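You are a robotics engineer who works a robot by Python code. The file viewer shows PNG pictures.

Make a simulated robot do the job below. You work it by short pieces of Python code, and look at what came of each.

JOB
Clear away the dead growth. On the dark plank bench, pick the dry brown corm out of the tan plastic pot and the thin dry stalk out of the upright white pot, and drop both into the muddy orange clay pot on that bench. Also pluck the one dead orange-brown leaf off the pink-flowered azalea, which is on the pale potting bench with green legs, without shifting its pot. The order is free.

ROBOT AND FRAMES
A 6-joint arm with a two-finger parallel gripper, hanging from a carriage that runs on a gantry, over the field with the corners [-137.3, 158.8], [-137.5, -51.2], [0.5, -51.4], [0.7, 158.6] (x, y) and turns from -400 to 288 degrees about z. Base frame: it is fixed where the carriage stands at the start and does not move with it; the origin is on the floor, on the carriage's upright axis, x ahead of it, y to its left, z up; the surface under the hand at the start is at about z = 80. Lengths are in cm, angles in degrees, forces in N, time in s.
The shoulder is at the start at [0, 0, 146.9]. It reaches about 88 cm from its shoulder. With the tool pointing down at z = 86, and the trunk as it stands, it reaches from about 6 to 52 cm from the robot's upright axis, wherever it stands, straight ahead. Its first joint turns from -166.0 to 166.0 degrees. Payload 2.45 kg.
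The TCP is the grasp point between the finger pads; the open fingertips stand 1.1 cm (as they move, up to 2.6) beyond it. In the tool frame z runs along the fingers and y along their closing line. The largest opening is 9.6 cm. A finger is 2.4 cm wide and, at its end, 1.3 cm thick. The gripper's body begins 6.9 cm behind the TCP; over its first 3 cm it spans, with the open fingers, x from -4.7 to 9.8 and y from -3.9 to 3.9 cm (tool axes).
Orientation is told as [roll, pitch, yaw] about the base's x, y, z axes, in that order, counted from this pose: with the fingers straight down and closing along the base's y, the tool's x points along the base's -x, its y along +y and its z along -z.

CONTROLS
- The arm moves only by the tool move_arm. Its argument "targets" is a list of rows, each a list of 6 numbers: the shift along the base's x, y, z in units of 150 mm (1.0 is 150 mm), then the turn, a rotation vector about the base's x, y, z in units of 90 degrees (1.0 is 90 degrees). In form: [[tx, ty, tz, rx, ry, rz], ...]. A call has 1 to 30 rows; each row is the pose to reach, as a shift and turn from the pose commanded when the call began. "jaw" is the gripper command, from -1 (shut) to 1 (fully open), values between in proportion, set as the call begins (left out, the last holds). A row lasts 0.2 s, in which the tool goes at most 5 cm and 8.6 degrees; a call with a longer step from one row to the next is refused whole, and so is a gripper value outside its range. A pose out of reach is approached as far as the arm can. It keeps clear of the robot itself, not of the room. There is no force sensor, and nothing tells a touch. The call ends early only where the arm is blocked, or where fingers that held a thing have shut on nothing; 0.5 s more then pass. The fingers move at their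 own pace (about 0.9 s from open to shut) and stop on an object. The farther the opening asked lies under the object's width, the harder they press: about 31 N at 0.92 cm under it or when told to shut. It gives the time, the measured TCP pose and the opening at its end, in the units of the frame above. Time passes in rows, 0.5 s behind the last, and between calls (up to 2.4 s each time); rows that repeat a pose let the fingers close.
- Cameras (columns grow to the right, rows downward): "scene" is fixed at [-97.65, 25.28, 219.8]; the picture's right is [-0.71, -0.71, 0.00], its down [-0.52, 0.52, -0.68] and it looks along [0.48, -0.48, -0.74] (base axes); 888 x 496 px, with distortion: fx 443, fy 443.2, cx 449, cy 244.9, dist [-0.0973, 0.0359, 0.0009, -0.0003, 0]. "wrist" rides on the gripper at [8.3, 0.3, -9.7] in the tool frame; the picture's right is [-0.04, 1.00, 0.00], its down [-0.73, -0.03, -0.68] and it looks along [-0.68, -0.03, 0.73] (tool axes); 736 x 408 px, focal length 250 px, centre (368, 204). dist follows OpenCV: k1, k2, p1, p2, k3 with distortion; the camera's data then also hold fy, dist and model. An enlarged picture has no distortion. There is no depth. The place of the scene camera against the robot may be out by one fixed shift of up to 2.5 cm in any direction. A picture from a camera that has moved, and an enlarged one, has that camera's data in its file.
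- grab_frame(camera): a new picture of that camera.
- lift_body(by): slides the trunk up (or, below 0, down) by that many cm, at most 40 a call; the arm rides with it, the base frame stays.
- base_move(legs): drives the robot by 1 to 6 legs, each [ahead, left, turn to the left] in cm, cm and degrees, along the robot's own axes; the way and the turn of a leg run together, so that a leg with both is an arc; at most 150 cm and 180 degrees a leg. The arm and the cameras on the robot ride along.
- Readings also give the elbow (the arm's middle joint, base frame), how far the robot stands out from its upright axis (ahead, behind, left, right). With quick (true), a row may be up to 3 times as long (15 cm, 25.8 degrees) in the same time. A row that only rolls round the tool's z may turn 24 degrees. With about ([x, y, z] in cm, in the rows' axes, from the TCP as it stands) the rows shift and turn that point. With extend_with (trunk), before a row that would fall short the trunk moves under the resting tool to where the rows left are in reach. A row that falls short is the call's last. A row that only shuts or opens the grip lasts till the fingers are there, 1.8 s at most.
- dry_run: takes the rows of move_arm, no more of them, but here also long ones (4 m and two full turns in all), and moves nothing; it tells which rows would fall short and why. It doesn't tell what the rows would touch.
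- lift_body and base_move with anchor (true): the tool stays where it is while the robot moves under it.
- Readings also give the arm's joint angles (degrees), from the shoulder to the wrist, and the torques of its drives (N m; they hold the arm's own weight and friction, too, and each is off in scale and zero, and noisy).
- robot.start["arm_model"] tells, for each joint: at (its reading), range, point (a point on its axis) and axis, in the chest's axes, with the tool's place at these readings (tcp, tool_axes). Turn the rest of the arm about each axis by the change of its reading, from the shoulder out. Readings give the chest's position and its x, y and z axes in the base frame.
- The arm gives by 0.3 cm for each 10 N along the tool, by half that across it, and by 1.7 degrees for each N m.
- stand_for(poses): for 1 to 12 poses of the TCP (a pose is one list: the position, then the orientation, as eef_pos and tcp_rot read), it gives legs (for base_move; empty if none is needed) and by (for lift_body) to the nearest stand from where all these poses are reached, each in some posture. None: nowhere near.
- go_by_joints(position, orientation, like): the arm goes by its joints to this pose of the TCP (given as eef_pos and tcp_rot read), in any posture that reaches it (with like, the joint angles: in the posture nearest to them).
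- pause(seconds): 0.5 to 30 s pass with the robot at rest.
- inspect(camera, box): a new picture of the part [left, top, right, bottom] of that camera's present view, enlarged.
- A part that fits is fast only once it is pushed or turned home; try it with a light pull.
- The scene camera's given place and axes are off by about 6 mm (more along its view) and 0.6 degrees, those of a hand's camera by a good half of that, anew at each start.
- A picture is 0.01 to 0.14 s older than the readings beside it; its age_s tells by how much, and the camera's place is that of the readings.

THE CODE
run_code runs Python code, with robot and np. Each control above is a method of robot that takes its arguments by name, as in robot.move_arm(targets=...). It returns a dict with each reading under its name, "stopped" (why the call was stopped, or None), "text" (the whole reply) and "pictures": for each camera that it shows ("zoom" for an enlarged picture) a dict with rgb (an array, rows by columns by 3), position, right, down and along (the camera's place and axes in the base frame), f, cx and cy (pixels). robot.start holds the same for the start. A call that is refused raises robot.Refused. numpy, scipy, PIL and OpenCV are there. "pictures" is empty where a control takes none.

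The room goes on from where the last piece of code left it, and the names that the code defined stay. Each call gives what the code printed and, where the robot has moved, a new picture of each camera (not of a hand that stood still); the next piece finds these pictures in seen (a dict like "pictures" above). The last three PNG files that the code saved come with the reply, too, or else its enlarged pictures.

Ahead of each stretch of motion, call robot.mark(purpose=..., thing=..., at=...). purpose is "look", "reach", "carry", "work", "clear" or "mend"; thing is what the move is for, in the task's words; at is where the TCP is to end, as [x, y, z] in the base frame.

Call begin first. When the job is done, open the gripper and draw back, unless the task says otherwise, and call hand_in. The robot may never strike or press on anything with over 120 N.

Request:
begin()

```text
The code runs in /workdir/runs/start0.
time_s: 0.0
eef_pos: [51.26, -12.34, 100.0]
tcp_rot: [0.0, 0.0, 0.0]
gripper_width: 9.62
joint angles: [13.5, 33.0, 0.0, 69.4, 0.0, -102.4, -13.5]
joint torques: [-0.21, 13.09, -1.85, 6.85, 0.13, 0.24, 0.09]
elbow: [21.52, -5.08, 119.25]
trunk travel left (down, up): [-58.3, 1.9]
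robot x, y, heading: [-0.17, -0.09, 0.0]
stands out: [56.0, 9.4, 9.4, 19.3]
chest position: [0.03, 0.08, 146.91]
chest axes: [[1.0, 0.0, 0.0], [0.0, 1.0, 0.0], [0.0, 0.0, 1.0]]
at 0 s; pictures: scene, wrist
```

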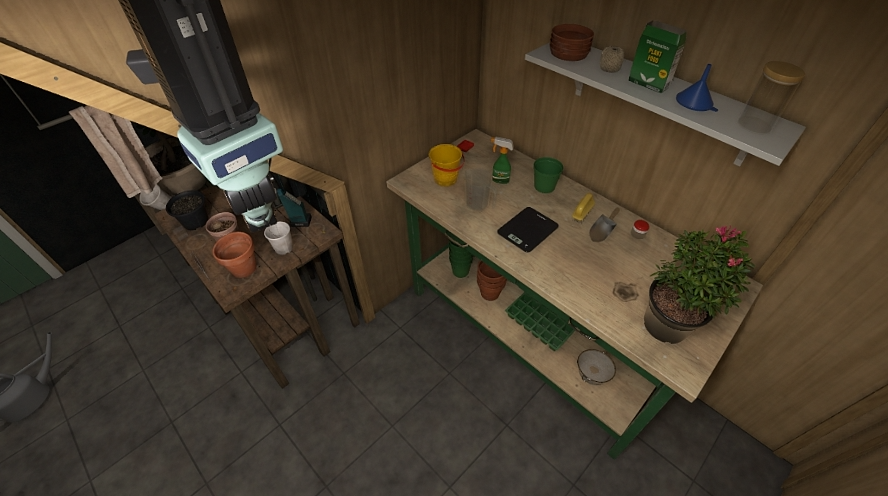

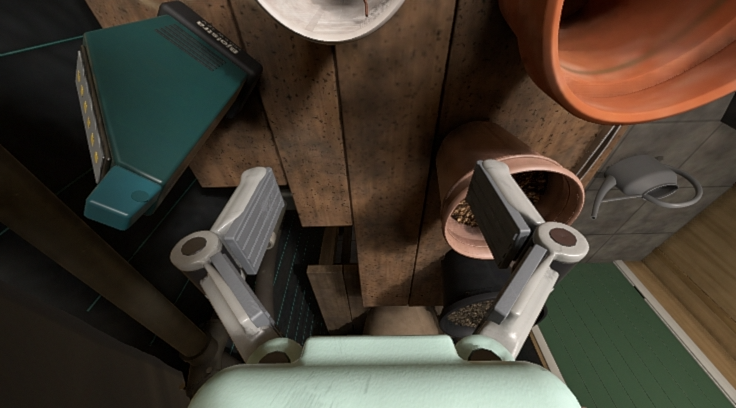

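```python
import numpy as np, cv2
from PIL import Image
s=robot.start
for k,v in s.items():
    if k!='pictures': print(k,v)
for c,p in s['pictures'].items():
    print(c,{k:v for k,v in p.items() if k!='rgb'})
z1=robot.inspect(camera='scene',box=[160,170,320,290])
z2=robot.inspect(camera='scene',box=[630,215,770,350])
for z in (z1,z2):
    print({k:(v if k!='rgb' else v.shape) for k,v in z['pictures']['zoom'].items()})
```

```text
stopped None
text time_s: 0.0
eef_pos: [51.26, -12.34, 100.0]
tcp_rot: [0.0, 0.0, 0.0]
gripper_width: 9.62
joint angles: [13.5, 33.0, 0.0, 69.4, 0.0, -102.4, -13.5]
joint torques: [-0.21, 13.09, -1.85, 6.85, 0.13, 0.24, 0.09]
elbow: [21.52, -5.08, 119.25]
trunk travel left (down, up): [-58.3, 1.9]
robot x, y, heading: [-0.17, -0.09, 0.0]
stands out: [56.0, 9.4, 9.4, 19.3]
chest position: [0.03, 0.08, 146.91]
chest axes: [[1.0, 0.0, 0.0], [0.0, 1.0, 0.0], [0.0, 0.0, 1.0]]
time_s 0.0
eef_pos [51.26, -12.34, 100.0]
tcp_rot [0.0, 0.0, 0.0]
gripper_width 9.62
joint angles [13.5, 33.0, 0.0, 69.4, 0.0, -102.4, -13.5]
joint torques [-0.21, 13.09, -1.85, 6.85, 0.13, 0.24, 0.09]
elbow [21.52, -5.08, 119.25]
trunk travel left (down, up) [-58.3, 1.9]
robot x, y, heading [-0.17, -0.09, 0.0]
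stands out [56.0, 9.4, 9.4, 19.3]
chest position [0.03, 0.08, 146.91]
chest axes [[1.0, 0.0, 0.0], [0.0, 1.0, 0.0], [0.0, 0.0, 1.0]]
arm_model {'at': [13.54, 33.01, 0.0, 69.39, 0.0, -102.4, -13.55], 'range': [[-164.0, 164.0], [-66.0, 124.0], [0.0, 0.0], [2.0, 147.0], [-164.0, 164.0], [-115.0, 55.0], [-172.0, 172.0]], 'point': [[0.0, 0.0, 10.09], [0.0, 0.0, 0.0], [5.62, -1.36, -8.9], [21.72, -5.23, -27.7], [31.72, -7.64, -29.17], [51.35, -12.37, -24.73], [51.35, -12.37, -31.73]], 'axis': [[0.0, 0.0, -1.0], [-0.2342, -0.9722, 0.0], [0.0, 0.0, 0.0], [-0.2342, -0.9722, 0.0], [0.9495, -0.2287, 0.2147], [-0.2342, -0.9722, 0.0], [0.0, 0.0, -1.0]], 'slides': [False, False, False, False, False, False, False], 'tcp': [51.35, -12.37, -46.89], 'tool_axes': [[-1.0, 0.0, 0.0], [0.0, 1.0, 0.0], [0.0, 0.0, -1.0]]}
scene {'position': array([-97.65,  25.28, 219.8 ]), 'right': array([-0.708 , -0.7062,  0.    ]), 'down': array([-0.5209,  0.5223, -0.6752]), 'along': array([ 0.4768, -0.478 , -0.7377]), 'f': 443.0, 'cx': 449.0, 'cy': 244.9, 'fy': 443.2, 'dist': array([-0.0973,  0.0359,  0.0009, -0.0003,  0.    ]), 'model': 'radial', 'age_s': 0.091}
wrist {'position': array([ 42.99, -11.97, 109.57]), 'right': array([ 4.070e-02,  9.992e-01, -5.000e-04]), 'down': array([ 0.7342, -0.0295,  0.6783]), 'along': array([ 0.6777, -0.028 , -0.7348]), 'f': 250.4, 'cx': 368.0, 'cy': 204.0, 'age_s': 0.083}
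{'position': array([-97.65,  25.28, 219.8 ]), 'right': array([-0.708 , -0.7062,  0.    ]), 'down': array([-0.5209,  0.5223, -0.6752]), 'along': array([ 0.4768, -0.478 , -0.7377]), 'f': 1770.0, 'cx': 1304.5, 'cy': 312.1, 'age_s': 0.091, 'rgb': (498, 888, 3)}
{'position': array([-97.65,  25.28, 219.8 ]), 'right': array([-0.708 , -0.7062,  0.    ]), 'down': array([-0.5209,  0.5223, -0.6752]), 'along': array([ 0.4768, -0.478 , -0.7377]), 'f': 1558.9, 'cx': -473.2, 'cy': 110.8, 'age_s': 0.091, 'rgb': (498, 888, 3)}
at 0 s; pictures: 002_zoom.png, 003_zoom.png
```

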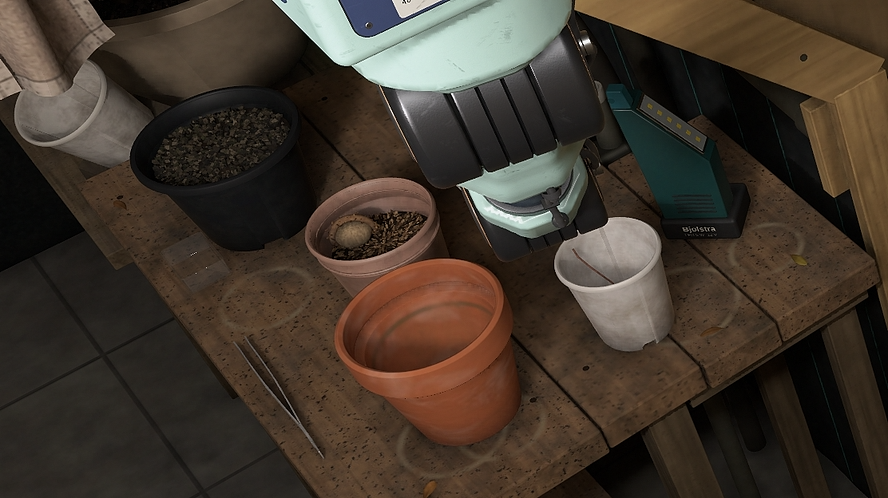

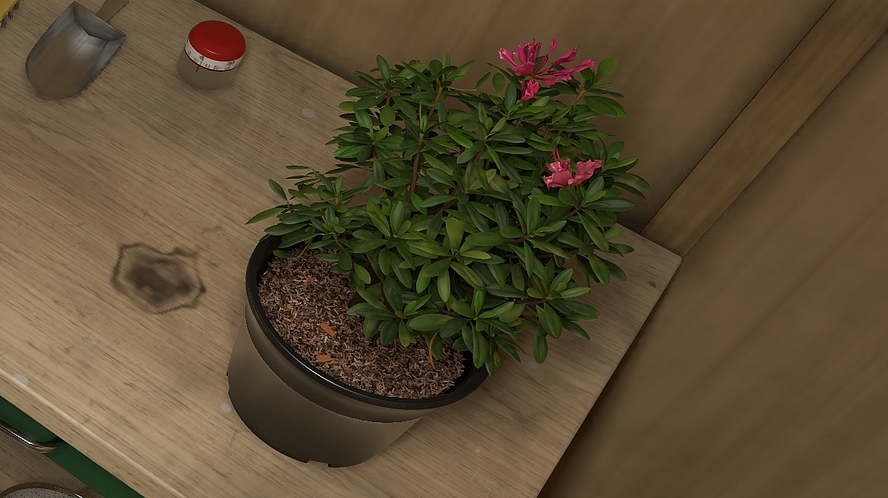

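```python
Z={}
def zoom(cam,box,name):
    r=robot.inspect(camera=cam,box=box); Z[name]=r['pictures']['zoom']
    print(name,{k:(v if k!='rgb' else v.shape) for k,v in Z[name].items() if k in('f','cx','cy','rgb')})
    return Z[name]
Z['a']=z1['pictures']['zoom'];Z['b']=z2['pictures']['zoom']
zoom('scene',[195,205,265,245],'corm0')
zoom('scene',[245,215,315,258],'stalk0')
zoom('scene',[650,285,730,330],'leaf0')
```

```text
corm0 {'f': 5257.0, 'cx': 3106.9, 'cy': 493.6, 'rgb': (498, 888, 3)}
stalk0 {'f': 5037.1, 'cx': 2395.3, 'cy': 347.5, 'rgb': (498, 888, 3)}
leaf0 {'f': 4519.5, 'cx': -2093.3, 'cy': -409.2, 'rgb': (498, 888, 3)}
at 0 s; pictures: 004_zoom.png, 005_zoom.png, 006_zoom.png
```

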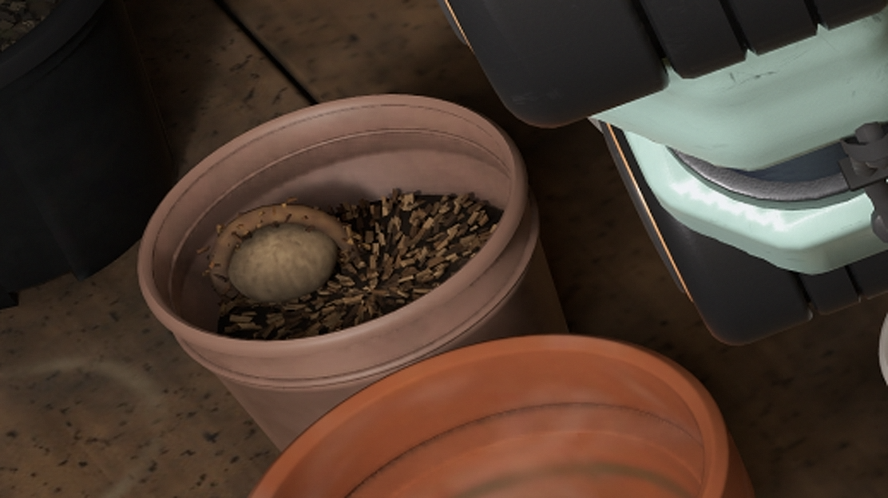

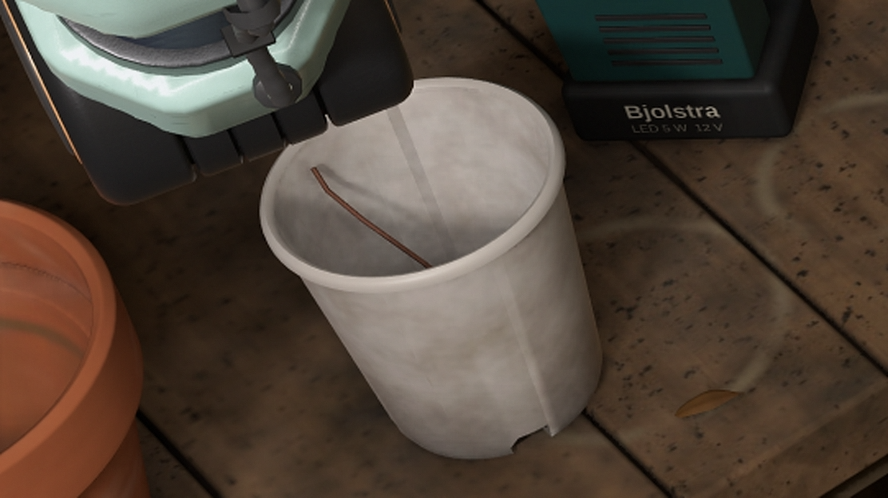

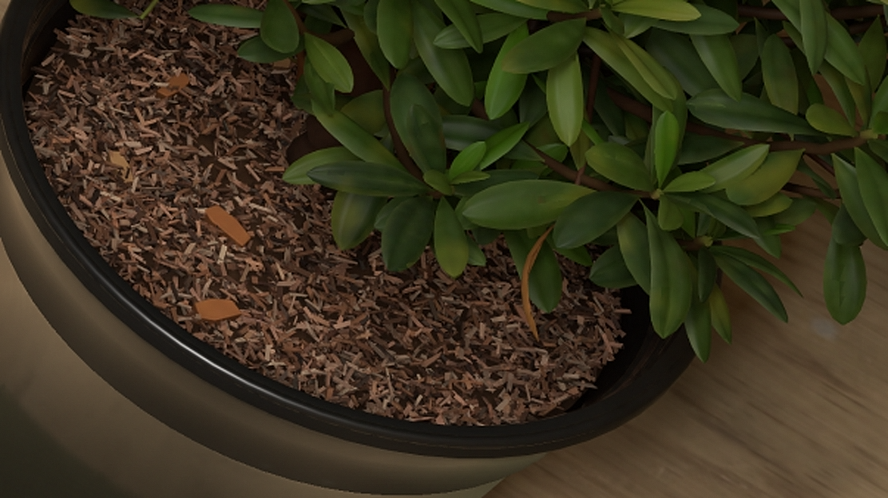

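```python
zoom('wrist',[420,110,620,280],'w_tan')
zoom('wrist',[240,0,440,110],'w_white')
zoom('wrist',[490,0,736,140],'w_orange')
print(Z['w_tan']['position'],Z['w_tan']['along'])
```

```text
w_tan {'f': 600.9, 'cx': 3.2, 'cy': 225.6, 'rgb': (408, 736, 3)}
w_white {'f': 921.3, 'cx': 471.0, 'cy': 750.7, 'rgb': (408, 736, 3)}
w_orange {'f': 729.6, 'cx': -336.5, 'cy': 594.5, 'rgb': (408, 736, 3)}
[ 42.99 -11.97 109.57] [ 0.6777 -0.028  -0.7348]
at 0 s; pictures: 007_zoom.png, 008_zoom.png, 009_zoom.png
```

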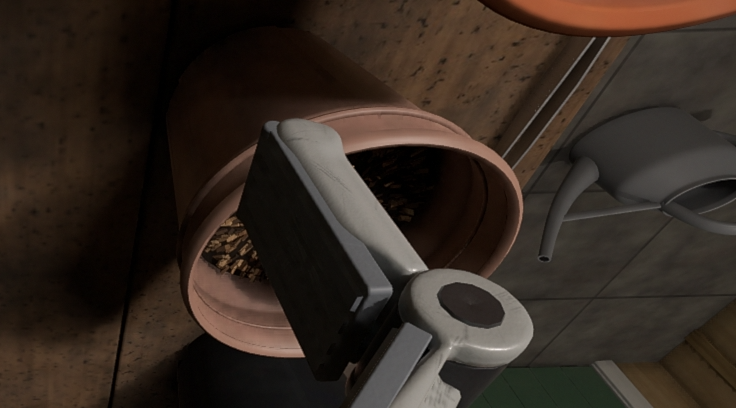

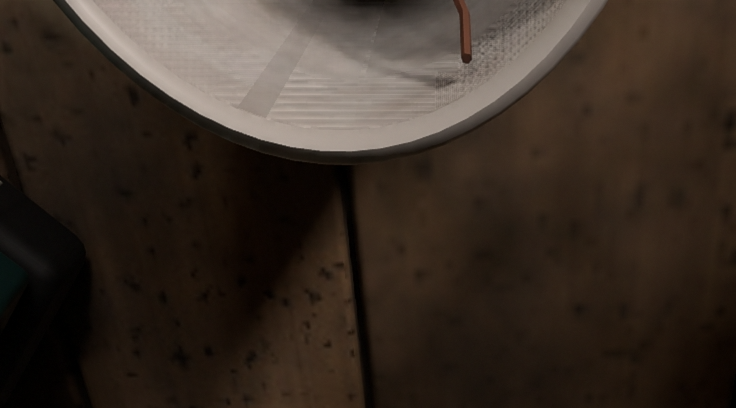

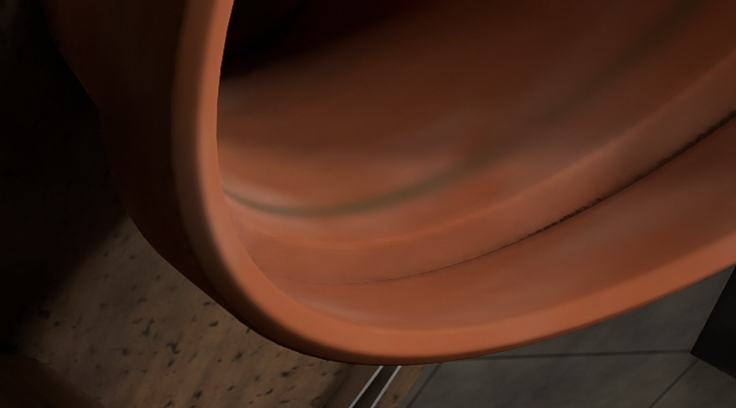

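```python
from scipy.optimize import least_squares
from scipy.spatial.transform import Rotation as Rot
def ray(p,u,v):
    if 'dist' in p and p.get('dist') is not None:
        K=np.array([[p['f'],0,p['cx']],[0,p.get('fy',p['f']),p['cy']],[0,0,1]])
        x,y=cv2.undistortPoints(np.array([[[u,v]]],float),K,np.array(p['dist']))[0,0]
    else:
        x=(u-p['cx'])/p['f'];y=(v-p['cy'])/p['f']
    d=np.array(p['along'])+x*np.array(p['right'])+y*np.array(p['down'])
    return np.array(p['position'],float),d/np.linalg.norm(d)
def proj(p,X):
    X=np.atleast_2d(X)-np.array(p['position'])
    c=np.stack([X@p['right'],X@p['down'],X@p['along']],1)
    if 'dist' in p and p.get('dist') is not None:
        K=np.array([[p['f'],0,p['cx']],[0,p.get('fy',p['f']),p['cy']],[0,0,1]])
        return cv2.projectPoints(c,np.zeros(3),np.zeros(3),K,np.array(p['dist']))[0][:,0]
    return np.stack([p['cx']+p['f']*c[:,0]/c[:,2],p['cy']+p['f']*c[:,1]/c[:,2]],1)
def onz(p,u,v,z):
    o,d=ray(p,u,v);return o+d*(z-o[2])/d[2]
def tri(obs):
    A=np.zeros((3,3));b=np.zeros(3);R=[]
    for p,u,v in obs:
        o,d=ray(p,u,v);M=np.eye(3)-np.outer(d,d);A+=M;b+=M@o;R.append((o,M))
    X=np.linalg.solve(A,b)
    return X,[round(float(np.linalg.norm(M@(X-o))),2) for o,M in R]
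def circ(P):
    A=np.c_[2*P[:,0],2*P[:,1],np.ones(len(P))];s=np.linalg.lstsq(A,(P[:,:2]**2).sum(1),rcond=None)[0]
    r=np.sqrt(s[2]+s[0]**2+s[1]**2)
    return s[0],s[1],r,np.std(np.hypot(P[:,0]-s[0],P[:,1]-s[1]))
np.set_printoptions(precision=2,suppress=True)
W0=s['pictures']['wrist'];S0=s['pictures']['scene']
print('stalk tip',tri([(Z['stalk0'],315,169),(Z['w_white'],466,59)]))
white_s=[(260,210),(275,162),(440,77),(500,84),(550,120),(566,160),(540,218),(480,262),(400,288),(330,289),(280,262)]
white_w=[(55,0),(130,75),(230,138),(345,164),(450,140),(540,80),(606,0)]
tan_s=[(137,265),(160,205),(230,143),(320,104),(400,94),(480,113),(524,170),(520,225),(470,290),(380,345),(270,368),(190,348),(148,305)]
tan_w=[(523,208),(505,165),(450,132),(380,119),(200,225),(184,280),(200,325),(250,352),(295,358),(495,270)]
or_s=[(334,338),(350,300),(390,271),(440,258),(485,268),(506,300),(490,335),(450,362),(400,376),(355,368)]
or_w=[(186,0),(172,100),(175,190),(205,275),(270,335),(380,364),(500,350),(620,313),(735,264)]
for nm,(a,pa),(b,pb) in [('white',('stalk0',white_s),('w_white',white_w)),('tan',('corm0',tan_s),('w_tan',tan_w)),('orange',('a',or_s),('w_orange',or_w))]:
    for z in (86,88,90,92,94,96):
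        print(nm,z,np.array(circ(np.array([onz(Z[a],u,v,z) for u,v in pa]))),np.array(circ(np.array([onz(Z[b],u,v,z) for u,v in pb]))))
```

```text
stalk tip (array([ 44.97, -11.98,  90.52]), [0.17, 0.17])
white 86 [ 46.84 -15.31   5.51   0.07] [ 40.32 -14.66   6.78   0.01]
white 88 [ 44.68 -14.7    5.43   0.07] [ 40.55 -14.43   6.2    0.01]
white 90 [ 42.52 -14.1    5.35   0.07] [ 40.78 -14.2    5.63   0.01]
white 92 [ 40.36 -13.49   5.26   0.07] [ 41.   -13.98   5.05   0.01]
white 94 [ 38.2  -12.88   5.18   0.07] [ 41.23 -13.75   4.48   0.01]
white 96 [ 36.04 -12.28   5.1    0.07] [ 41.46 -13.52   3.9    0.01]
tan 86 [69.12  0.16  6.84  0.17] [68.26  6.1   9.01  0.27]
tan 88 [66.63  0.53  6.73  0.17] [66.12  4.57  8.25  0.24]
tan 90 [64.14  0.91  6.63  0.16] [63.97  3.03  7.48  0.22]
tan 92 [61.64  1.28  6.53  0.16] [61.83  1.5   6.72  0.2 ]
tan 94 [59.15  1.66  6.43  0.16] [59.68 -0.03  5.95  0.18]
tan 96 [56.66  2.03  6.32  0.16] [57.54 -1.57  5.19  0.15]
orange 86 [52.53  2.76  8.23  0.1 ] [43.05 12.9  12.02  0.04]
orange 88 [50.29  3.1   8.11  0.1 ] [43.04 10.79 11.    0.03]
orange 90 [48.04  3.43  7.99  0.1 ] [43.04  8.68  9.98  0.03]
orange 92 [45.8   3.77  7.87  0.09] [43.03  6.57  8.96  0.03]
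orange 94 [43.55  4.11  7.74  0.09] [43.03  4.46  7.94  0.02]
orange 96 [41.31  4.44  7.62  0.09] [43.02  2.35  6.92  0.02]
at 0 s; pictures: none, as the robot has not moved
```

```python
R0=np.diag([-1.,1,-1])
def Rtool(rpy): return Rot.from_euler('xyz',rpy,degrees=True).as_matrix()@R0
def toolpts(st,P): return np.array(st['eef_pos'])+np.atleast_2d(P)@Rtool(st['tcp_rot']).T
P=[[x,y,1.1] for y in(-4.81,4.81) for x in(1.2,-1.2)]
print(proj(W0,toolpts(s,P)))
print('bend',tri([(Z['stalk0'],327,190),(Z['w_white'],465,15)]))
zoom('wrist',[150,140,330,370],'fl')
zoom('wrist',[430,140,610,370],'fr')
print(proj(Z['fl'],toolpts(s,P[:2])),proj(Z['fr'],toolpts(s,P[2:])))
zoom('scene',[206,216,230,234],'corm1')
```

```text
[[272.31 166.88]
 [284.81 201.71]
 [462.69 160.4 ]
 [453.52 196.64]]
bend (array([ 44.45, -11.96,  89.84]), [0.19, 0.19])
fl {'f': 444.1, 'cx': 595.1, 'cy': 113.5, 'rgb': (408, 736, 3)}
fr {'f': 444.1, 'cx': 98.4, 'cy': 113.5, 'rgb': (408, 736, 3)}
[[425.38  47.67]
 [447.56 109.44]] [[266.33  36.18]
 [250.08 100.44]]
corm1 {'f': 6535.3, 'cx': 3938.4, 'cy': 551.9, 'rgb': (498, 888, 3)}
at 0 s; pictures: 010_zoom.png, 011_zoom.png, 012_zoom.png
```

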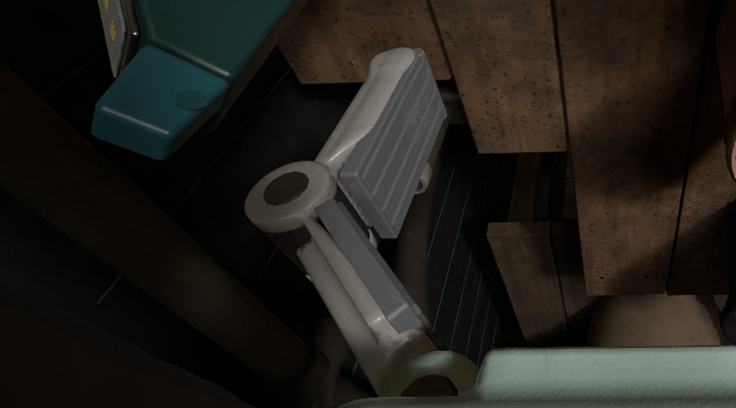

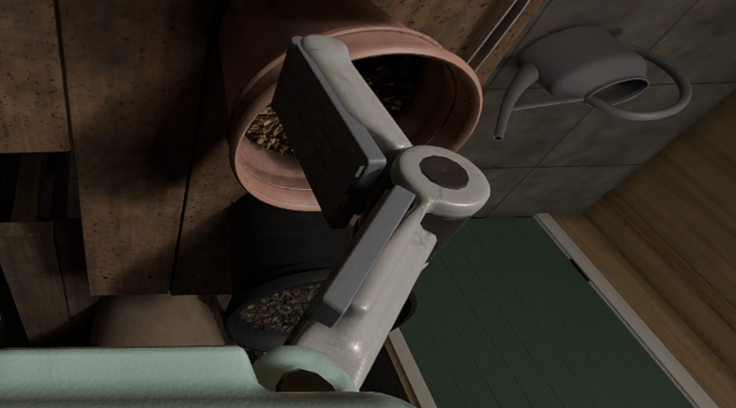

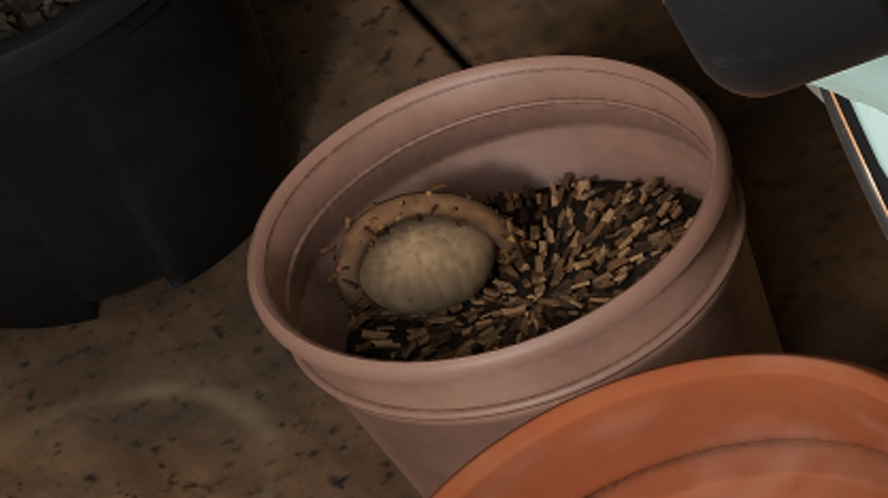

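```python
from scipy.spatial.transform import Slerp
from scipy.interpolate import PchipInterpolator
cmd={'p':np.array(s['eef_pos'],float),'R':Rot.from_euler('xyz',s['tcp_rot'],degrees=True)}
def E(r): return r if isinstance(r,Rot) else Rot.from_euler('xyz',r,degrees=True)
def jaw_for(w): return float(np.clip(w/9.6*2-1,-1,1))
def plan(wps,v=4.0,w=7.5,nmin=2):
    P=[cmd['p']]+[np.array(a,float) for a,_ in wps]
    Rs=[cmd['R']]
    for _,r in wps: Rs.append(Rs[-1] if r is None else E(r))
    T=[0]
    for i in range(1,len(P)):
        T.append(T[-1]+max(np.linalg.norm(P[i]-P[i-1])/v,np.degrees((Rs[i]*Rs[i-1].inv()).magnitude())/w,1e-3))
    T=np.array(T);f=PchipInterpolator(T,np.array(P));sl=Slerp(T,Rot.concatenate(Rs))
    n=max(nmin,int(np.ceil(T[-1])))
    while True:
        sp=np.minimum(1,np.minimum(np.arange(1,n+1),np.arange(n,0,-1))/2.5)
        t=np.clip(np.cumsum(sp)/sp.sum()*T[-1],0,T[-1]);pp=f(t);rr=sl(t)
        dp=np.linalg.norm(np.diff(np.vstack([P[0],pp]),axis=0),axis=1).max()
        ra=Rot.concatenate([Rs[0],rr]);dr=np.degrees((ra[1:]*ra[:-1].inv()).magnitude()).max()
        if dp<=min(4.95,v*1.2) and dr<=min(8.5,w*1.15):break
        n+=1
    rows=np.c_[(pp-P[0])/15,(rr*Rs[0].inv()).as_rotvec(degrees=True)/90]
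    return rows.tolist(),pp,rr
KEYS=['time_s','eef_pos','tcp_rot','gripper_width','joint angles','joint torques','robot x, y, heading','chest position','stopped']
def show(r): print({k:r.get(k) for k in KEYS})
def go(wps,width=None,v=4.0,w=7.5,nmin=2,**kw):
    global last
    rows,pp,rr=plan(wps,v,w,nmin)
    if width is not None: kw['jaw']=jaw_for(width)
    last=robot.move_arm(targets=rows,**kw)
    cmd['p']=pp[-1];cmd['R']=rr[-1]
    print(len(rows),'rows');show(last)
    if last['stopped'] or np.linalg.norm(np.array(last['eef_pos'])-pp[-1])>0.6: print('!!',last['text'])
    return last
def grip(width):
    global last
    last=robot.move_arm(targets=[[0]*6],jaw=jaw_for(width));show(last);return last
wp=[([42.7,-13.1,97.0],[0,0,25])]
print(robot.dry_run(targets=plan(wp)[0])['text'])
robot.mark(purpose='reach',thing='thin dry stalk in the white pot',at=[42.7,-13.1,97.0])
r=go(wp,width=2.2,v=3,w=6)
```

```text
every row is in reach
6 rows
{'time_s': 1.7, 'eef_pos': [42.89, -13.14, 96.92], 'tcp_rot': [0.0, -0.3, 25.2], 'gripper_width': 2.15, 'joint angles': [17.0, 18.3, 0.0, 87.3, 0.1, -105.5, -42.2], 'joint torques': [0.2, 10.68, -1.39, 5.97, 0.07, 0.13, 0.0], 'robot x, y, heading': [-0.17, -0.09, 0.0], 'chest position': [0.03, 0.08, 146.91], 'stopped': None}
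at 2 s; pictures: scene, wrist
```

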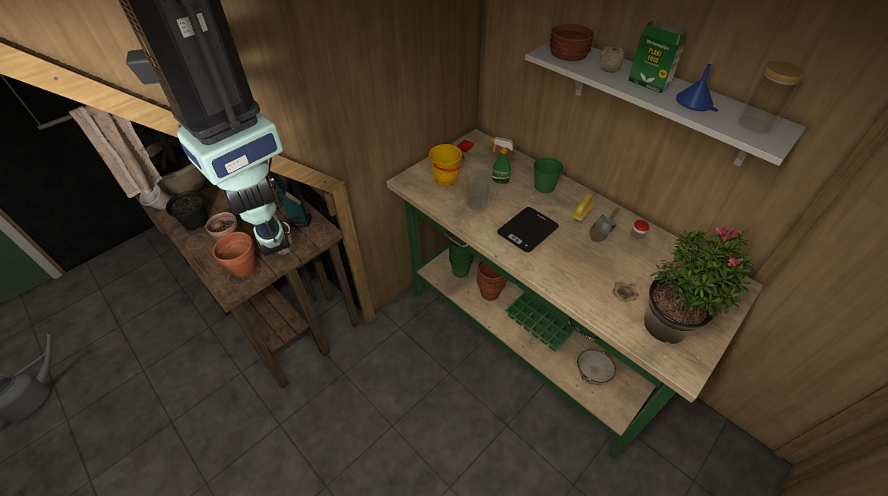

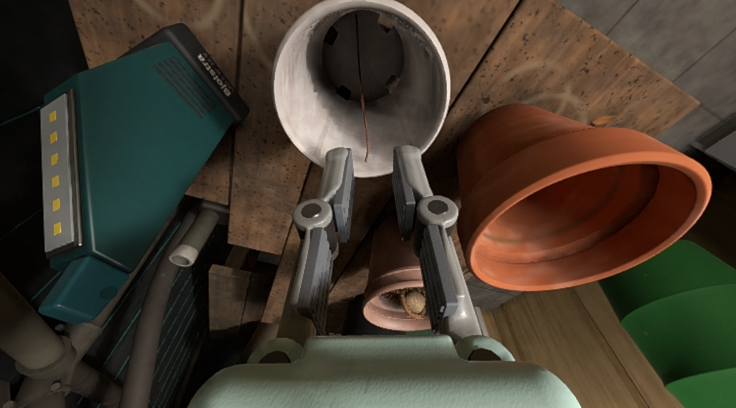

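```python
W1=seen['wrist'];st1=last
print({k:v for k,v in W1.items() if k!='rgb'})
zoom('wrist',[270,0,460,185],'w1_white')
zoom('wrist',[280,130,470,250],'w1_f')
zoom('wrist',[360,270,460,335],'w1_corm')
```

```text
{'position': array([ 35.25, -16.34, 106.5 ]), 'right': array([-0.39,  0.92,  0.  ]), 'down': array([0.67, 0.28, 0.68]), 'along': array([ 0.63,  0.27, -0.73]), 'f': 250.4, 'cx': 368.0, 'cy': 204.0, 'age_s': 0.088}
w1_white {'f': 552.1, 'cx': 374.6, 'cy': 449.9, 'rgb': (408, 736, 3)}
w1_f {'f': 851.2, 'cx': 344.2, 'cy': 251.6, 'rgb': (408, 736, 3)}
w1_corm {'f': 1571.5, 'cx': 104.4, 'cy': -414.3, 'rgb': (408, 736, 3)}
at 2 s; pictures: 016_zoom.png, 017_zoom.png, 018_zoom.png
```

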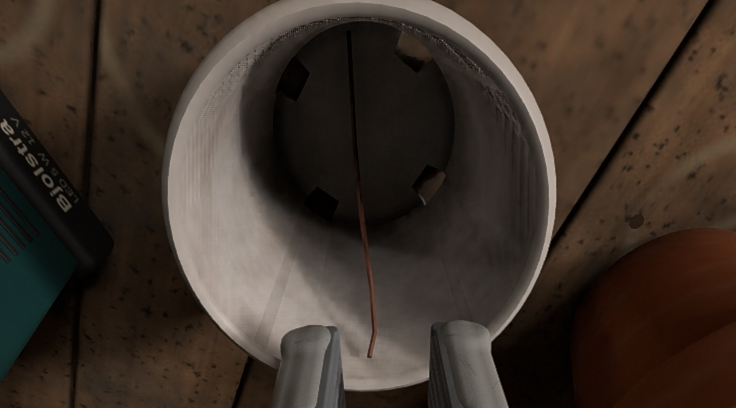

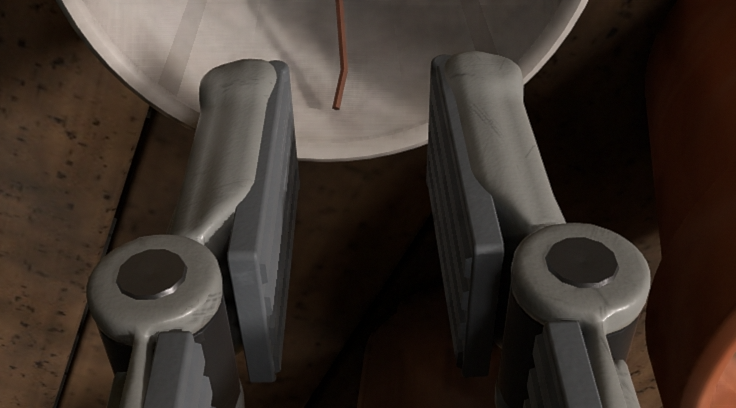

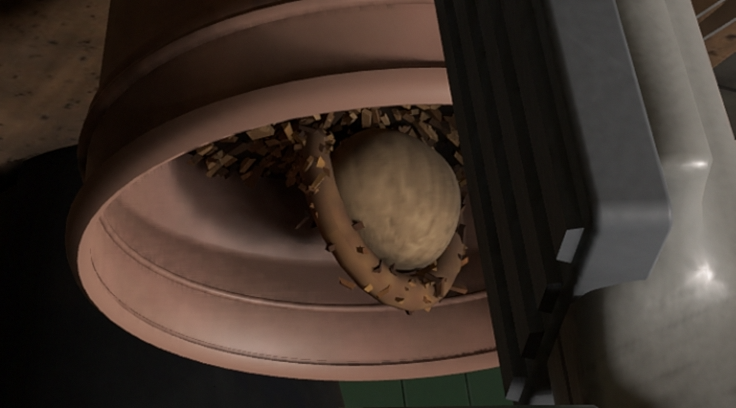

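```python
def totool(st,X): return (np.atleast_2d(X)-np.array(st['eef_pos']))@Rtool(st['tcp_rot'])
def ontoolplane(st,p,u,v,ax,val):
    o,d=ray(p,u,v);o=totool(st,o)[0];d=d@Rtool(st['tcp_rot']);return o+d*(val-o[ax])/d[ax]
print('cam in tool',totool(st1,W1['position']))
for nm,u,v,x in [('L tip near',288,62,1.2),('R tip near',432,57,1.2),('L tip far',299,180,-1.2),('R tip far',426,176,-1.2),('L pad top near',258,255,1.2),('R pad top near',472,250,1.2),('L pad top far',277,380,-1.2),('R pad top far',464,376,-1.2),('L knuckle out',87,290,1.2),('R knuckle out',651,275,1.2),('L tip out',200,90,.8),('R tip out',523,80,.8)]:
    print(nm,ontoolplane(st1,Z['w1_f'],u,v,0,x))
print('tip',tri([(Z['w1_f'],336,107),(Z['w_white'],466,59)]),tri([(Z['w1_f'],336,107),(Z['stalk0'],315,169)]))
print('bend',tri([(Z['w1_f'],344,70),(Z['w_white'],465,15)]),tri([(Z['w1_f'],344,70),(Z['stalk0'],327,190)]))
print('bend2',tri([(Z['w1_white'],371,285),(Z['stalk0'],367,221)]))
print('foot',onz(Z['w1_white'],349,32,80.7))
rim=[(163,180),(178,105),(215,48),(275,2),(440,3),(500,50),(540,120),(556,195),(540,270),(500,335),(400,387),(360,391),(260,360),(205,305),(172,240)]
for z in (90.5,91,91.5): print(z,np.array(circ(np.array([onz(Z['w1_white'],u,v,z) for u,v in rim]))))
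print('bottom',np.array(circ(np.array([onz(Z['w1_white'],u,v,80.5) for u,v in [(274,120),(455,120),(365,226),(300,195),(440,170),(430,50)]]))))
print('corm',tri([(Z['w1_corm'],395,200),(Z['corm1'],427,264)]))
```

```text
cam in tool [[ 8.23  0.36 -9.62]]
L tip near [ 1.2  -0.83  2.55]
R tip near [1.2  1.49 2.54]
L tip far [-1.2  -0.84  2.54]
R tip far [-1.2   1.45  2.53]
L pad top near [ 1.2  -0.98 -2.02]
R pad top near [ 1.2   1.62 -2.05]
L pad top far [-1.2  -0.98 -2.03]
R pad top far [-1.2   1.65 -2.05]
L knuckle out [ 1.2  -2.97 -2.53]
R knuckle out [ 1.2   3.63 -2.57]
L tip out [ 0.8  -2.31  2.45]
R tip out [0.8  2.96 2.39]
tip (array([ 44.99, -12.27,  90.44]), [0.14, 0.14]) (array([ 45.62, -12.11,  89.78]), [0.17, 0.17])
bend (array([ 44.48, -12.28,  89.67]), [0.15, 0.15]) (array([ 45.06, -12.11,  89.09]), [0.22, 0.22])
bend2 (array([ 43.95, -12.69,  87.91]), [0.22, 0.22])
foot [ 38.06 -16.16  80.7 ]
90.5 [ 41.3  -14.2    5.56   0.05]
91 [ 41.11 -14.27   5.39   0.05]
91.5 [ 40.92 -14.34   5.22   0.05]
bottom [ 41.01 -14.39   3.79   0.08]
corm (array([64.  ,  2.92, 90.01]), [0.19, 0.19])
at 2 s; pictures: none, as the robot has not moved
```

```python
def wfix(p):
    q=dict(p);q['position']=np.array(p['position'])-0.32*np.array(p['right']);return q
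tip,_=tri([(wfix(Z['w1_f']),336,107),(wfix(Z['w_white']),466,59)]);print(tip,_)
o,d=ray(Z['stalk0'],315,169);soff=(tip-o)-d*((tip-o)@d);print('scene off',soff)
def sfix(p):
    q=dict(p);q['position']=np.array(p['position'])+soff;return q
wpts=np.array([(370,356),(375,333),(371,285),(365,240),(360,200),(356,150),(352,90),(349,32)],float)
dense=np.concatenate([np.linspace(a,b,30) for a,b in zip(wpts[:-1],wpts[1:])])
c=np.array([41.13,-14.6,0]);er=np.array([np.cos(np.radians(25)),np.sin(np.radians(25)),0]);el=np.array([-er[1],er[0],0])
for u,v in [(315,169),(327,190),(367,221),(400,244),(430,266)]:
    best=min((tri([(wfix(Z['w1_white']),a,b),(sfix(Z['stalk0']),u,v)])+((a,b),) for a,b in dense),key=lambda t:t[1][0])
    X=best[0];print(X,best[1:],'r,l',(X-c)@er,(X-c)@el)
X=onz(wfix(Z['w1_white']),349,32,80.7);print(X,(X-c)@er,(X-c)@el)
```

```text
[ 44.97 -12.6   90.67] [0.16, 0.16]
scene off [-0.06 -0.78  0.16]
[ 45.16 -12.66  90.48] ([0.01, 0.01], (np.float64(370.0), np.float64(356.0))) r,l 4.469476087864926 0.05352635833296564
[ 44.79 -12.65  89.68] ([0.0, 0.0], (np.float64(374.48275862068965), np.float64(335.37931034482756))) r,l 4.142294261814994 0.21789715254800165
[ 43.73 -13.23  88.42] ([0.0, 0.0], (np.float64(371.13793103448273), np.float64(286.6551724137931))) r,l 2.934919675000774 0.14652442209047134
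[ 42.91 -13.76  87.43] ([0.0, 0.0], (np.float64(366.0344827586207), np.float64(247.75862068965517))) r,l 1.9626106732772473 0.006952454345167754
[ 42.17 -14.24  86.45] ([0.0, 0.0], (np.float64(361.55172413793105), np.float64(212.41379310344828))) r,l 1.0935619998079362 -0.11774671507953034
[ 38.18 -16.45  80.7 ] -3.4581789588410325 -0.4338238376705576
at 2 s; pictures: none, as the robot has not moved
```

```python
tgt=[42.55,-13.85,88.95]
robot.mark(purpose='reach',thing='thin dry stalk in the white pot',at=tgt)
r=go([([42.2,-13.95,93.5],[0,-6,25]),(tgt,[0,-6,25])],width=1.6,v=1.6,w=3.5)
```

```text
6 rows
{'time_s': 3.3, 'eef_pos': [42.78, -13.91, 88.94], 'tcp_rot': [0.0, -5.8, 25.2], 'gripper_width': 1.63, 'joint angles': [20.0, 15.2, 0.0, 76.5, 4.2, -87.5, -45.2], 'joint torques': [-0.3, 8.98, -2.03, 7.11, 0.23, 0.34, 0.03], 'robot x, y, heading': [-0.17, -0.09, 0.0], 'chest position': [0.03, 0.08, 146.91], 'stopped': None}
at 3 s; pictures: scene, wrist
```

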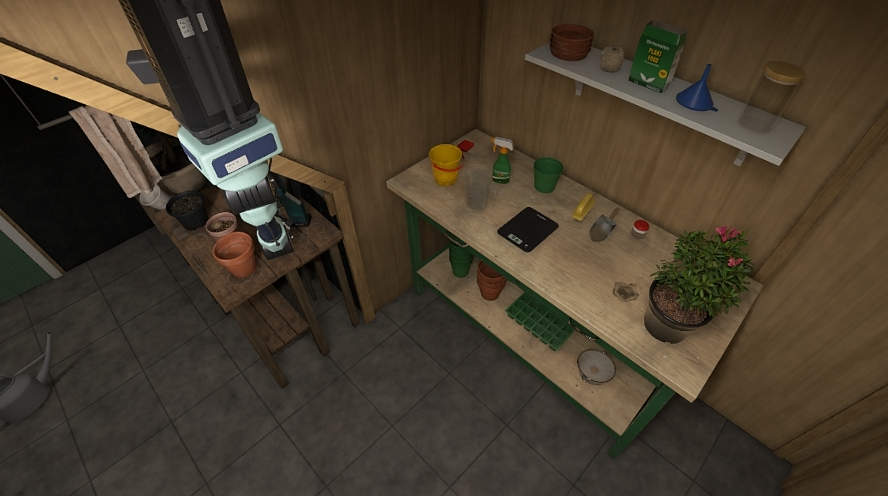

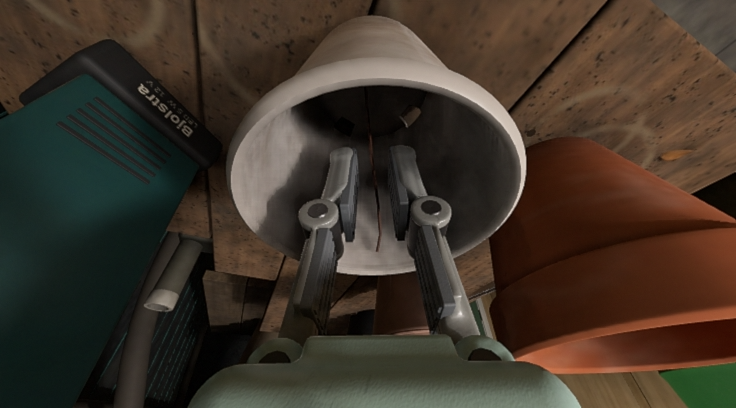

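```python
st2=last;W2=seen['wrist']
z=zoom('wrist',[300,130,450,270],'w2')
pts=np.array([[45.16,-12.66,90.48],[44.79,-12.65,89.68],[43.73,-13.23,88.42],[42.91,-13.76,87.43],[42.17,-14.24,86.45]])
print(proj(wfix(z),pts),totool(st2,pts))
print(tri([(wfix(W2),377,250),(wfix(Z['w1_f']),336,107)]))
```

```text
w2 {'f': 729.6, 'cx': 347.6, 'cy': 215.7, 'rgb': (408, 736, 3)}
[[374.27 346.75]
 [381.55 301.17]
 [375.02 210.34]
 [365.98 137.67]
 [357.6   68.61]] [[-2.83  0.12 -1.26]
 [-2.42  0.28 -0.5 ]
 [-1.09  0.21  0.63]
 [-0.03  0.08  1.52]
 [ 0.94 -0.04  2.41]]
(array([ 45.08, -12.72,  90.6 ]), [0.01, 0.01])
at 3 s; pictures: 021_zoom.png
```

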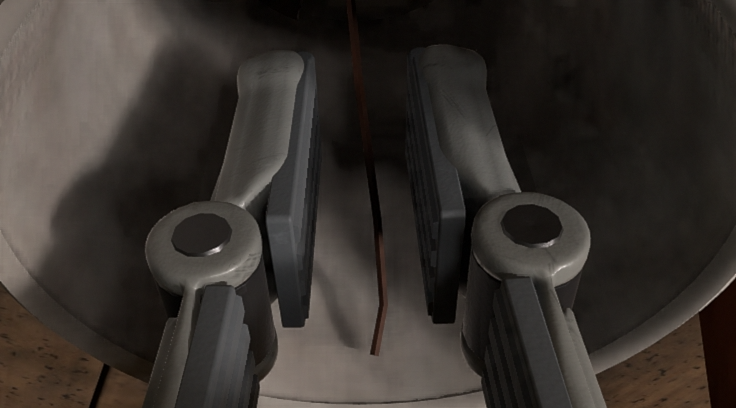

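```python
print(robot.stand_for(poses=[[64,2.6,90,0,0,0],[64,2.6,102,0,0,0],[44,4,102,0,0,0]]))
robot.mark(purpose='reach',thing='thin dry stalk',at=tgt)
r=grip(0)
z=zoom('wrist',[300,130,450,270],'w3')
```

```text
{'stopped': None, 'text': 'legs: None\nby: None', 'legs': None, 'by': None, 'pictures': {}}
{'time_s': 4.1, 'eef_pos': [42.77, -13.91, 88.95], 'tcp_rot': [0.0, -5.8, 25.2], 'gripper_width': 0.39, 'joint angles': [20.0, 15.2, 0.0, 76.5, 4.2, -87.5, -45.2], 'joint torques': [-0.56, 9.41, -1.81, 7.1, 0.15, 0.37, -0.04], 'robot x, y, heading': [-0.17, -0.09, 0.0], 'chest position': [0.03, 0.08, 146.91], 'stopped': None}
w3 {'f': 729.6, 'cx': 347.6, 'cy': 215.7, 'rgb': (408, 736, 3)}
at 4 s; pictures: scene, wrist, 024_zoom.png
```

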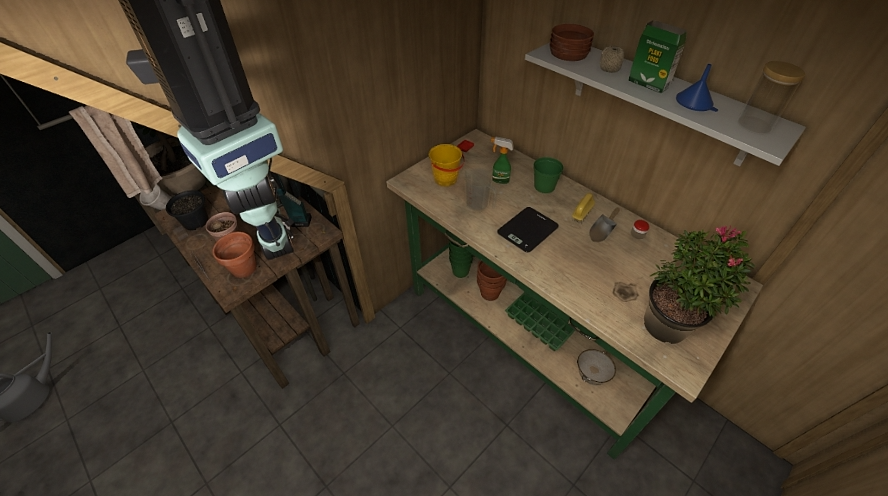

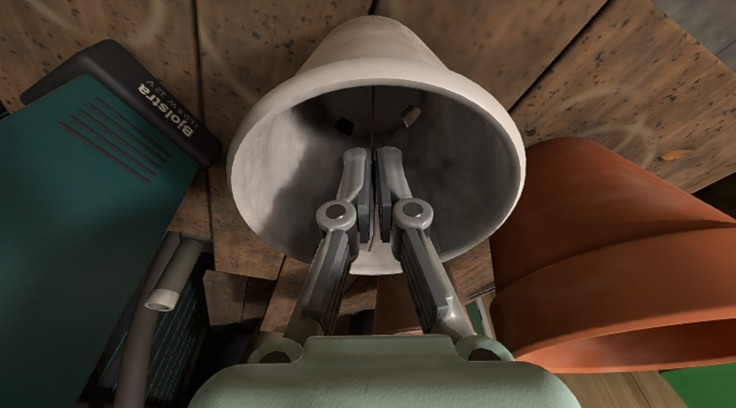

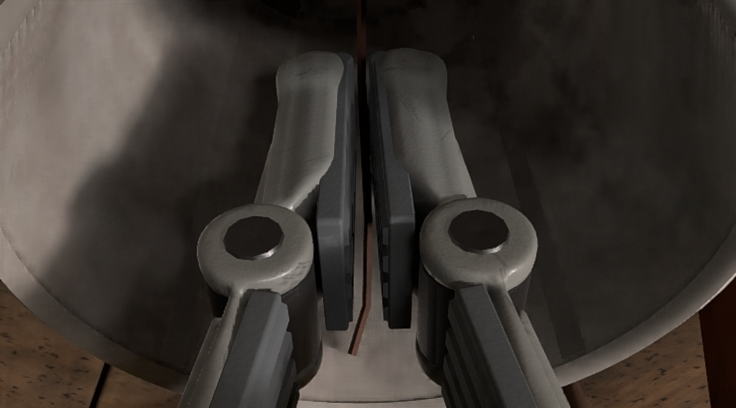

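```python
for pit in (0,-10,-15,-20,-25,-30):
    zt=Rtool([0,pit,0])[:,2];c0=np.array([64,2.6,90.5])
    print(pit,robot.stand_for(poses=[list(c0)+[0,pit,0]])['text'].replace('\n',' '),'|',robot.stand_for(poses=[list(c0)+[0,pit,0],list(c0-10*zt)+[0,pit,0]])['text'].replace('\n',' '))
AM=s['arm_model']
def fk(q,full=False):
    T=np.eye(4);pts=[]
    for i in range(7):
        a=np.array(AM['axis'][i]);p=np.array(AM['point'][i]);pts.append(T[:3,:3]@p+T[:3,3])
        R=Rot.from_rotvec(a*np.radians(q[i]-AM['at'][i])).as_matrix();M=np.eye(4);M[:3,:3]=R;M[:3,3]=p-R@p;T=T@M
    p=T[:3,:3]@np.array(AM['tcp'])+T[:3,3];R=T[:3,:3]@np.array(AM['tool_axes']).T
    return (p,R,np.array(pts)) if full else (p,R)
for q4 in (2,10,20,30,40): print(q4,np.linalg.norm(fk([0,60,0,q4,0,-90,0],True)[2][5]))
```

```text
0 legs: None by: None | legs: None by: None
-10 legs: [] by: -30.0 | legs: [] by: -20.0
-15 legs: [] by: -30.0 | legs: [] by: -20.0
-20 legs: [] by: -30.0 | legs: [] by: -20.0
-25 legs: [] by: -30.0 | legs: [] by: -20.0
-30 legs: [] by: -30.0 | legs: [] by: -20.0
2 65.92157872191513
10 66.19059279898657
20 66.07592146268998
30 65.46121639495291
40 64.35123759238037
at 4 s; pictures: scene, wrist
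```

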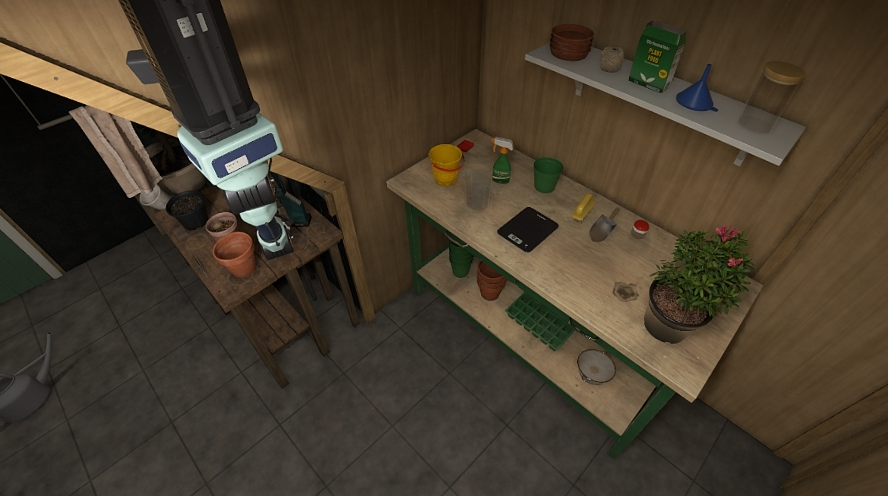

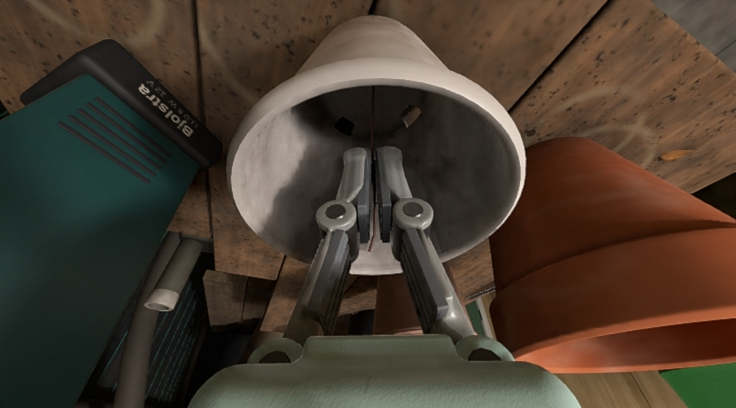

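```python
LO=np.array(AM['range'])[:,0];HI=np.array(AM['range'])[:,1];idx=[0,1,3,4,5,6]
def ik(pos,rpy,chest=(0,0,146.9),head=0,q0=None):
    Rh=Rot.from_euler('z',head,degrees=True).as_matrix()
    pt=Rh.T@(np.array(pos,float)-np.array(chest));Rt=Rh.T@E(rpy).as_matrix()@R0
    def f(x):
        q=np.zeros(7);q[idx]=x;p,R=fk(q);return np.r_[p-pt,30*Rot.from_matrix(R@Rt.T).as_rotvec()]
    x0=np.array(q0 if q0 is not None else [0,25,0,70,0,-80,0],float)[idx]
    o=least_squares(f,x0);q=np.zeros(7);q[idx]=o.x
    return q.round(1),round(float(np.linalg.norm(o.fun)),2),bool(np.all(q>=LO-1e-6) and np.all(q<=HI+1e-6))
for pos,rpy,h in [([42.5,-13.9,100],[0,-6,25],146.9),([42.5,-13.9,104],[0,-12,25],146.9),([44,4,105],[0,-15,15],146.9),([44,4,105],[0,-20,15],146.9),([44,4,92],[0,-15,15],146.9),([44,4,100],[0,-15,15],146.9),([44,4,100],[0,-20,15],134.9),([58,2,100],[0,-20,0],134.9),([64,2.6,90.5],[0,-20,0],134.9),([64,2.6,90.5],[0,-15,0],134.9),([64,2.6,90.5],[0,-12,0],134.9),([64,2.6,90.5],[0,-25,0],146.9)]:
    print(pos,rpy,h,ik(pos,rpy,(0,0,h)))
```

```text
[42.5, -13.9, 100] [0, -6, 25] 146.9 (array([  20.2,   16.4,    0. ,   95.7,    4.5, -107.8,  -43.7]), 0.0, True)
[42.5, -13.9, 104] [0, -12, 25] 146.9 (array([  22.5,   15.9,    0. ,  103.6,    9.5, -111.1,  -43.4]), 0.0, True)
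[44, 4, 105] [0, -15, 15] 146.9 (array([  -3.7,   12.1,    0. ,  110.6,    3. , -107.9,  -10. ]), 0.0, True)
[44, 4, 105] [0, -20, 15] 146.9 (array([  -3.2,    9. ,    0. ,  113.6,    4.1, -103. ,  -10.2]), 0.0, True)
[44, 4, 92] [0, -15, 15] 146.9 (array([ -3.7,   7. ,   0. ,  92. ,   2.9, -84.4, -11.2]), 0.0, True)
[44, 4, 100] [0, -15, 15] 146.9 (array([ -3.7,   9.2,   0. , 104.5,   2.9, -98.9, -10.4]), 0.0, True)
[44, 4, 100] [0, -20, 15] 134.9 (array([  -3.2,   15.2,    0. ,  120.2,    4.5, -115.8,   -9.2]), 0.0, False)
[58, 2, 100] [0, -20, 0] 134.9 (array([  -2.3,   34. ,    0. ,   88.4,   -0.8, -102.4,    2. ]), 0.0, True)
[64, 2.6, 90.5] [0, -20, 0] 134.9 (array([ -2.6,  40.8,   0. ,  57.7,  -0.9, -78.5,   2.7]), 0.0, True)
[64, 2.6, 90.5] [0, -15, 0] 134.9 (array([ -2.6,  45.3,   0. ,  50.3,  -0.7, -80.6,   2.6]), 0.0, True)
[64, 2.6, 90.5] [0, -12, 0] 134.9 (array([ -2.5,  48.4,   0. ,  44.8,  -0.5, -81.2,   2.5]), 0.0, True)
[64, 2.6, 90.5] [0, -25, 0] 146.9 (array([ -2.7,  43.7,   0. ,  27.6,  -1.6, -46.3,   3.6]), 0.0, True)
at 4 s; pictures: none, as the robot has not moved
```

```python
wp=[([42.5,-13.85,94],[0,-6,25]),([42.4,-13.8,101],[0,-9,25]),([42.8,-9,105.8],[0,-15,22]),([43.6,3.8,106],[0,-20,15])]
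print(robot.dry_run(targets=plan(wp,v=3.5)[0])['text'])
robot.mark(purpose='carry',thing='thin dry stalk to the orange clay pot',at=[43.6,3.8,94])
r=go(wp,v=3.5)
```

```text
every row is in reach
10 rows
{'time_s': 6.5, 'eef_pos': [43.32, -12.39, 100.99], 'tcp_rot': [0.1, -9.7, 24.6], 'gripper_width': 0.39, 'joint angles': [19.1, 15.5, 0.0, 98.4, 6.9, -106.6, -41.3], 'joint torques': [-0.98, 9.07, -1.6, 5.91, 0.26, 0.66, 0.02], 'robot x, y, heading': [-0.18, -0.09, 0.0], 'chest position': [0.02, 0.08, 146.91], 'stopped': 'stopped in row 6: the arm was blocked; the commanded pose is now the measured one'}
!! time_s: 6.5
eef_pos: [43.32, -12.39, 100.99]
tcp_rot: [0.1, -9.7, 24.6]
gripper_width: 0.39
joint angles: [19.1, 15.5, 0.0, 98.4, 6.9, -106.6, -41.3]
joint torques: [-0.98, 9.07, -1.6, 5.91, 0.26, 0.66, 0.02]
elbow: [12.24, -4.35, 113.73]
joints allow a turn about the tool's z of: [210.0, -130.0]
trunk travel left (down, up): [-58.3, 1.9]
robot x, y, heading: [-0.18, -0.09, 0.0]
stands out: [47.0, 9.4, 9.4, 18.7]
chest position: [0.02, 0.08, 146.91]
chest axes: [[1.0, -0.0001, 0.0], [0.0001, 1.0, 0.0], [0.0, 0.0, 1.0]]
stopped in row 6: the arm was blocked; the commanded pose is now the measured one
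at 6 s; pictures: scene, wrist
```

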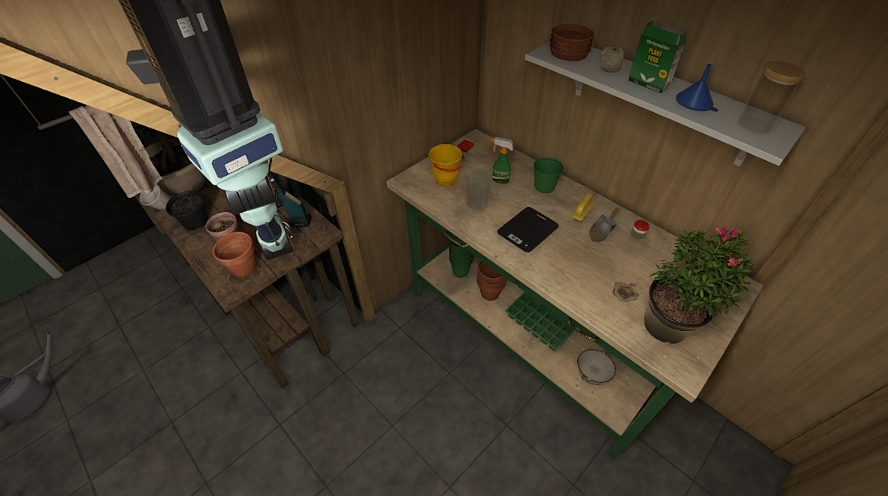

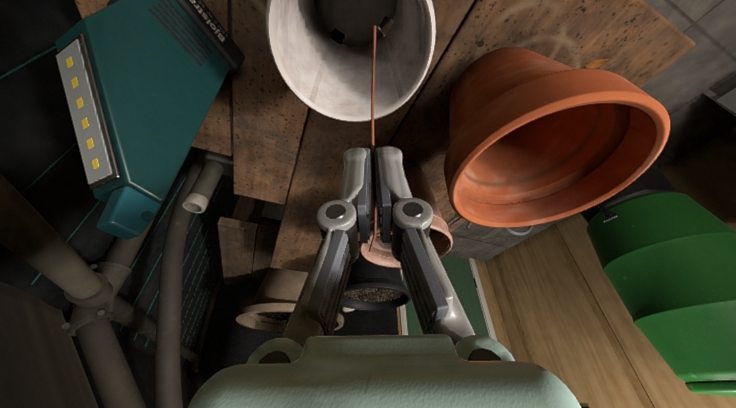

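```python
def sync(r):
    cmd['p']=np.array(r['eef_pos'],float);cmd['R']=E(r['tcp_rot'])
sync(last);st3=last;W3=seen['wrist'];S3=seen['scene']
print('post foot',onz(S3,366,321,0),onz(S3,375,316,0),'wall foot',onz(S3,410,290,0))
print(fk(last['joint angles'],True)[2]+np.array(last['chest position']))
zoom('scene',[140,110,400,330],'blk')
zoom('scene',[0,0,330,290],'blk2')
zoom('scene',[225,170,335,260],'blk3')
```

```text
post foot [ 36.21 -40.27   0.  ] [ 35.21 -46.21   0.  ] wall foot [ 34.84 -73.52   0.  ]
[[  0.02   0.08 157.  ]
 [  0.02   0.08 146.91]
 [  2.7   -0.85 136.68]
 [ 12.28  -4.16 113.77]
 [ 22.08  -7.56 114.38]
 [ 39.94 -13.75 122.76]
 [ 41.02 -13.27 115.86]]
blk {'f': 957.5, 'cx': 847.5, 'cy': 306.5, 'rgb': (498, 888, 3)}
blk2 {'f': 711.8, 'cx': 773.5, 'cy': 421.7, 'rgb': (498, 888, 3)}
blk3 {'f': 2391.0, 'cx': 1373.9, 'cy': 415.5, 'rgb': (498, 888, 3)}
at 6 s; pictures: 042_zoom.png, 043_zoom.png, 044_zoom.png
```

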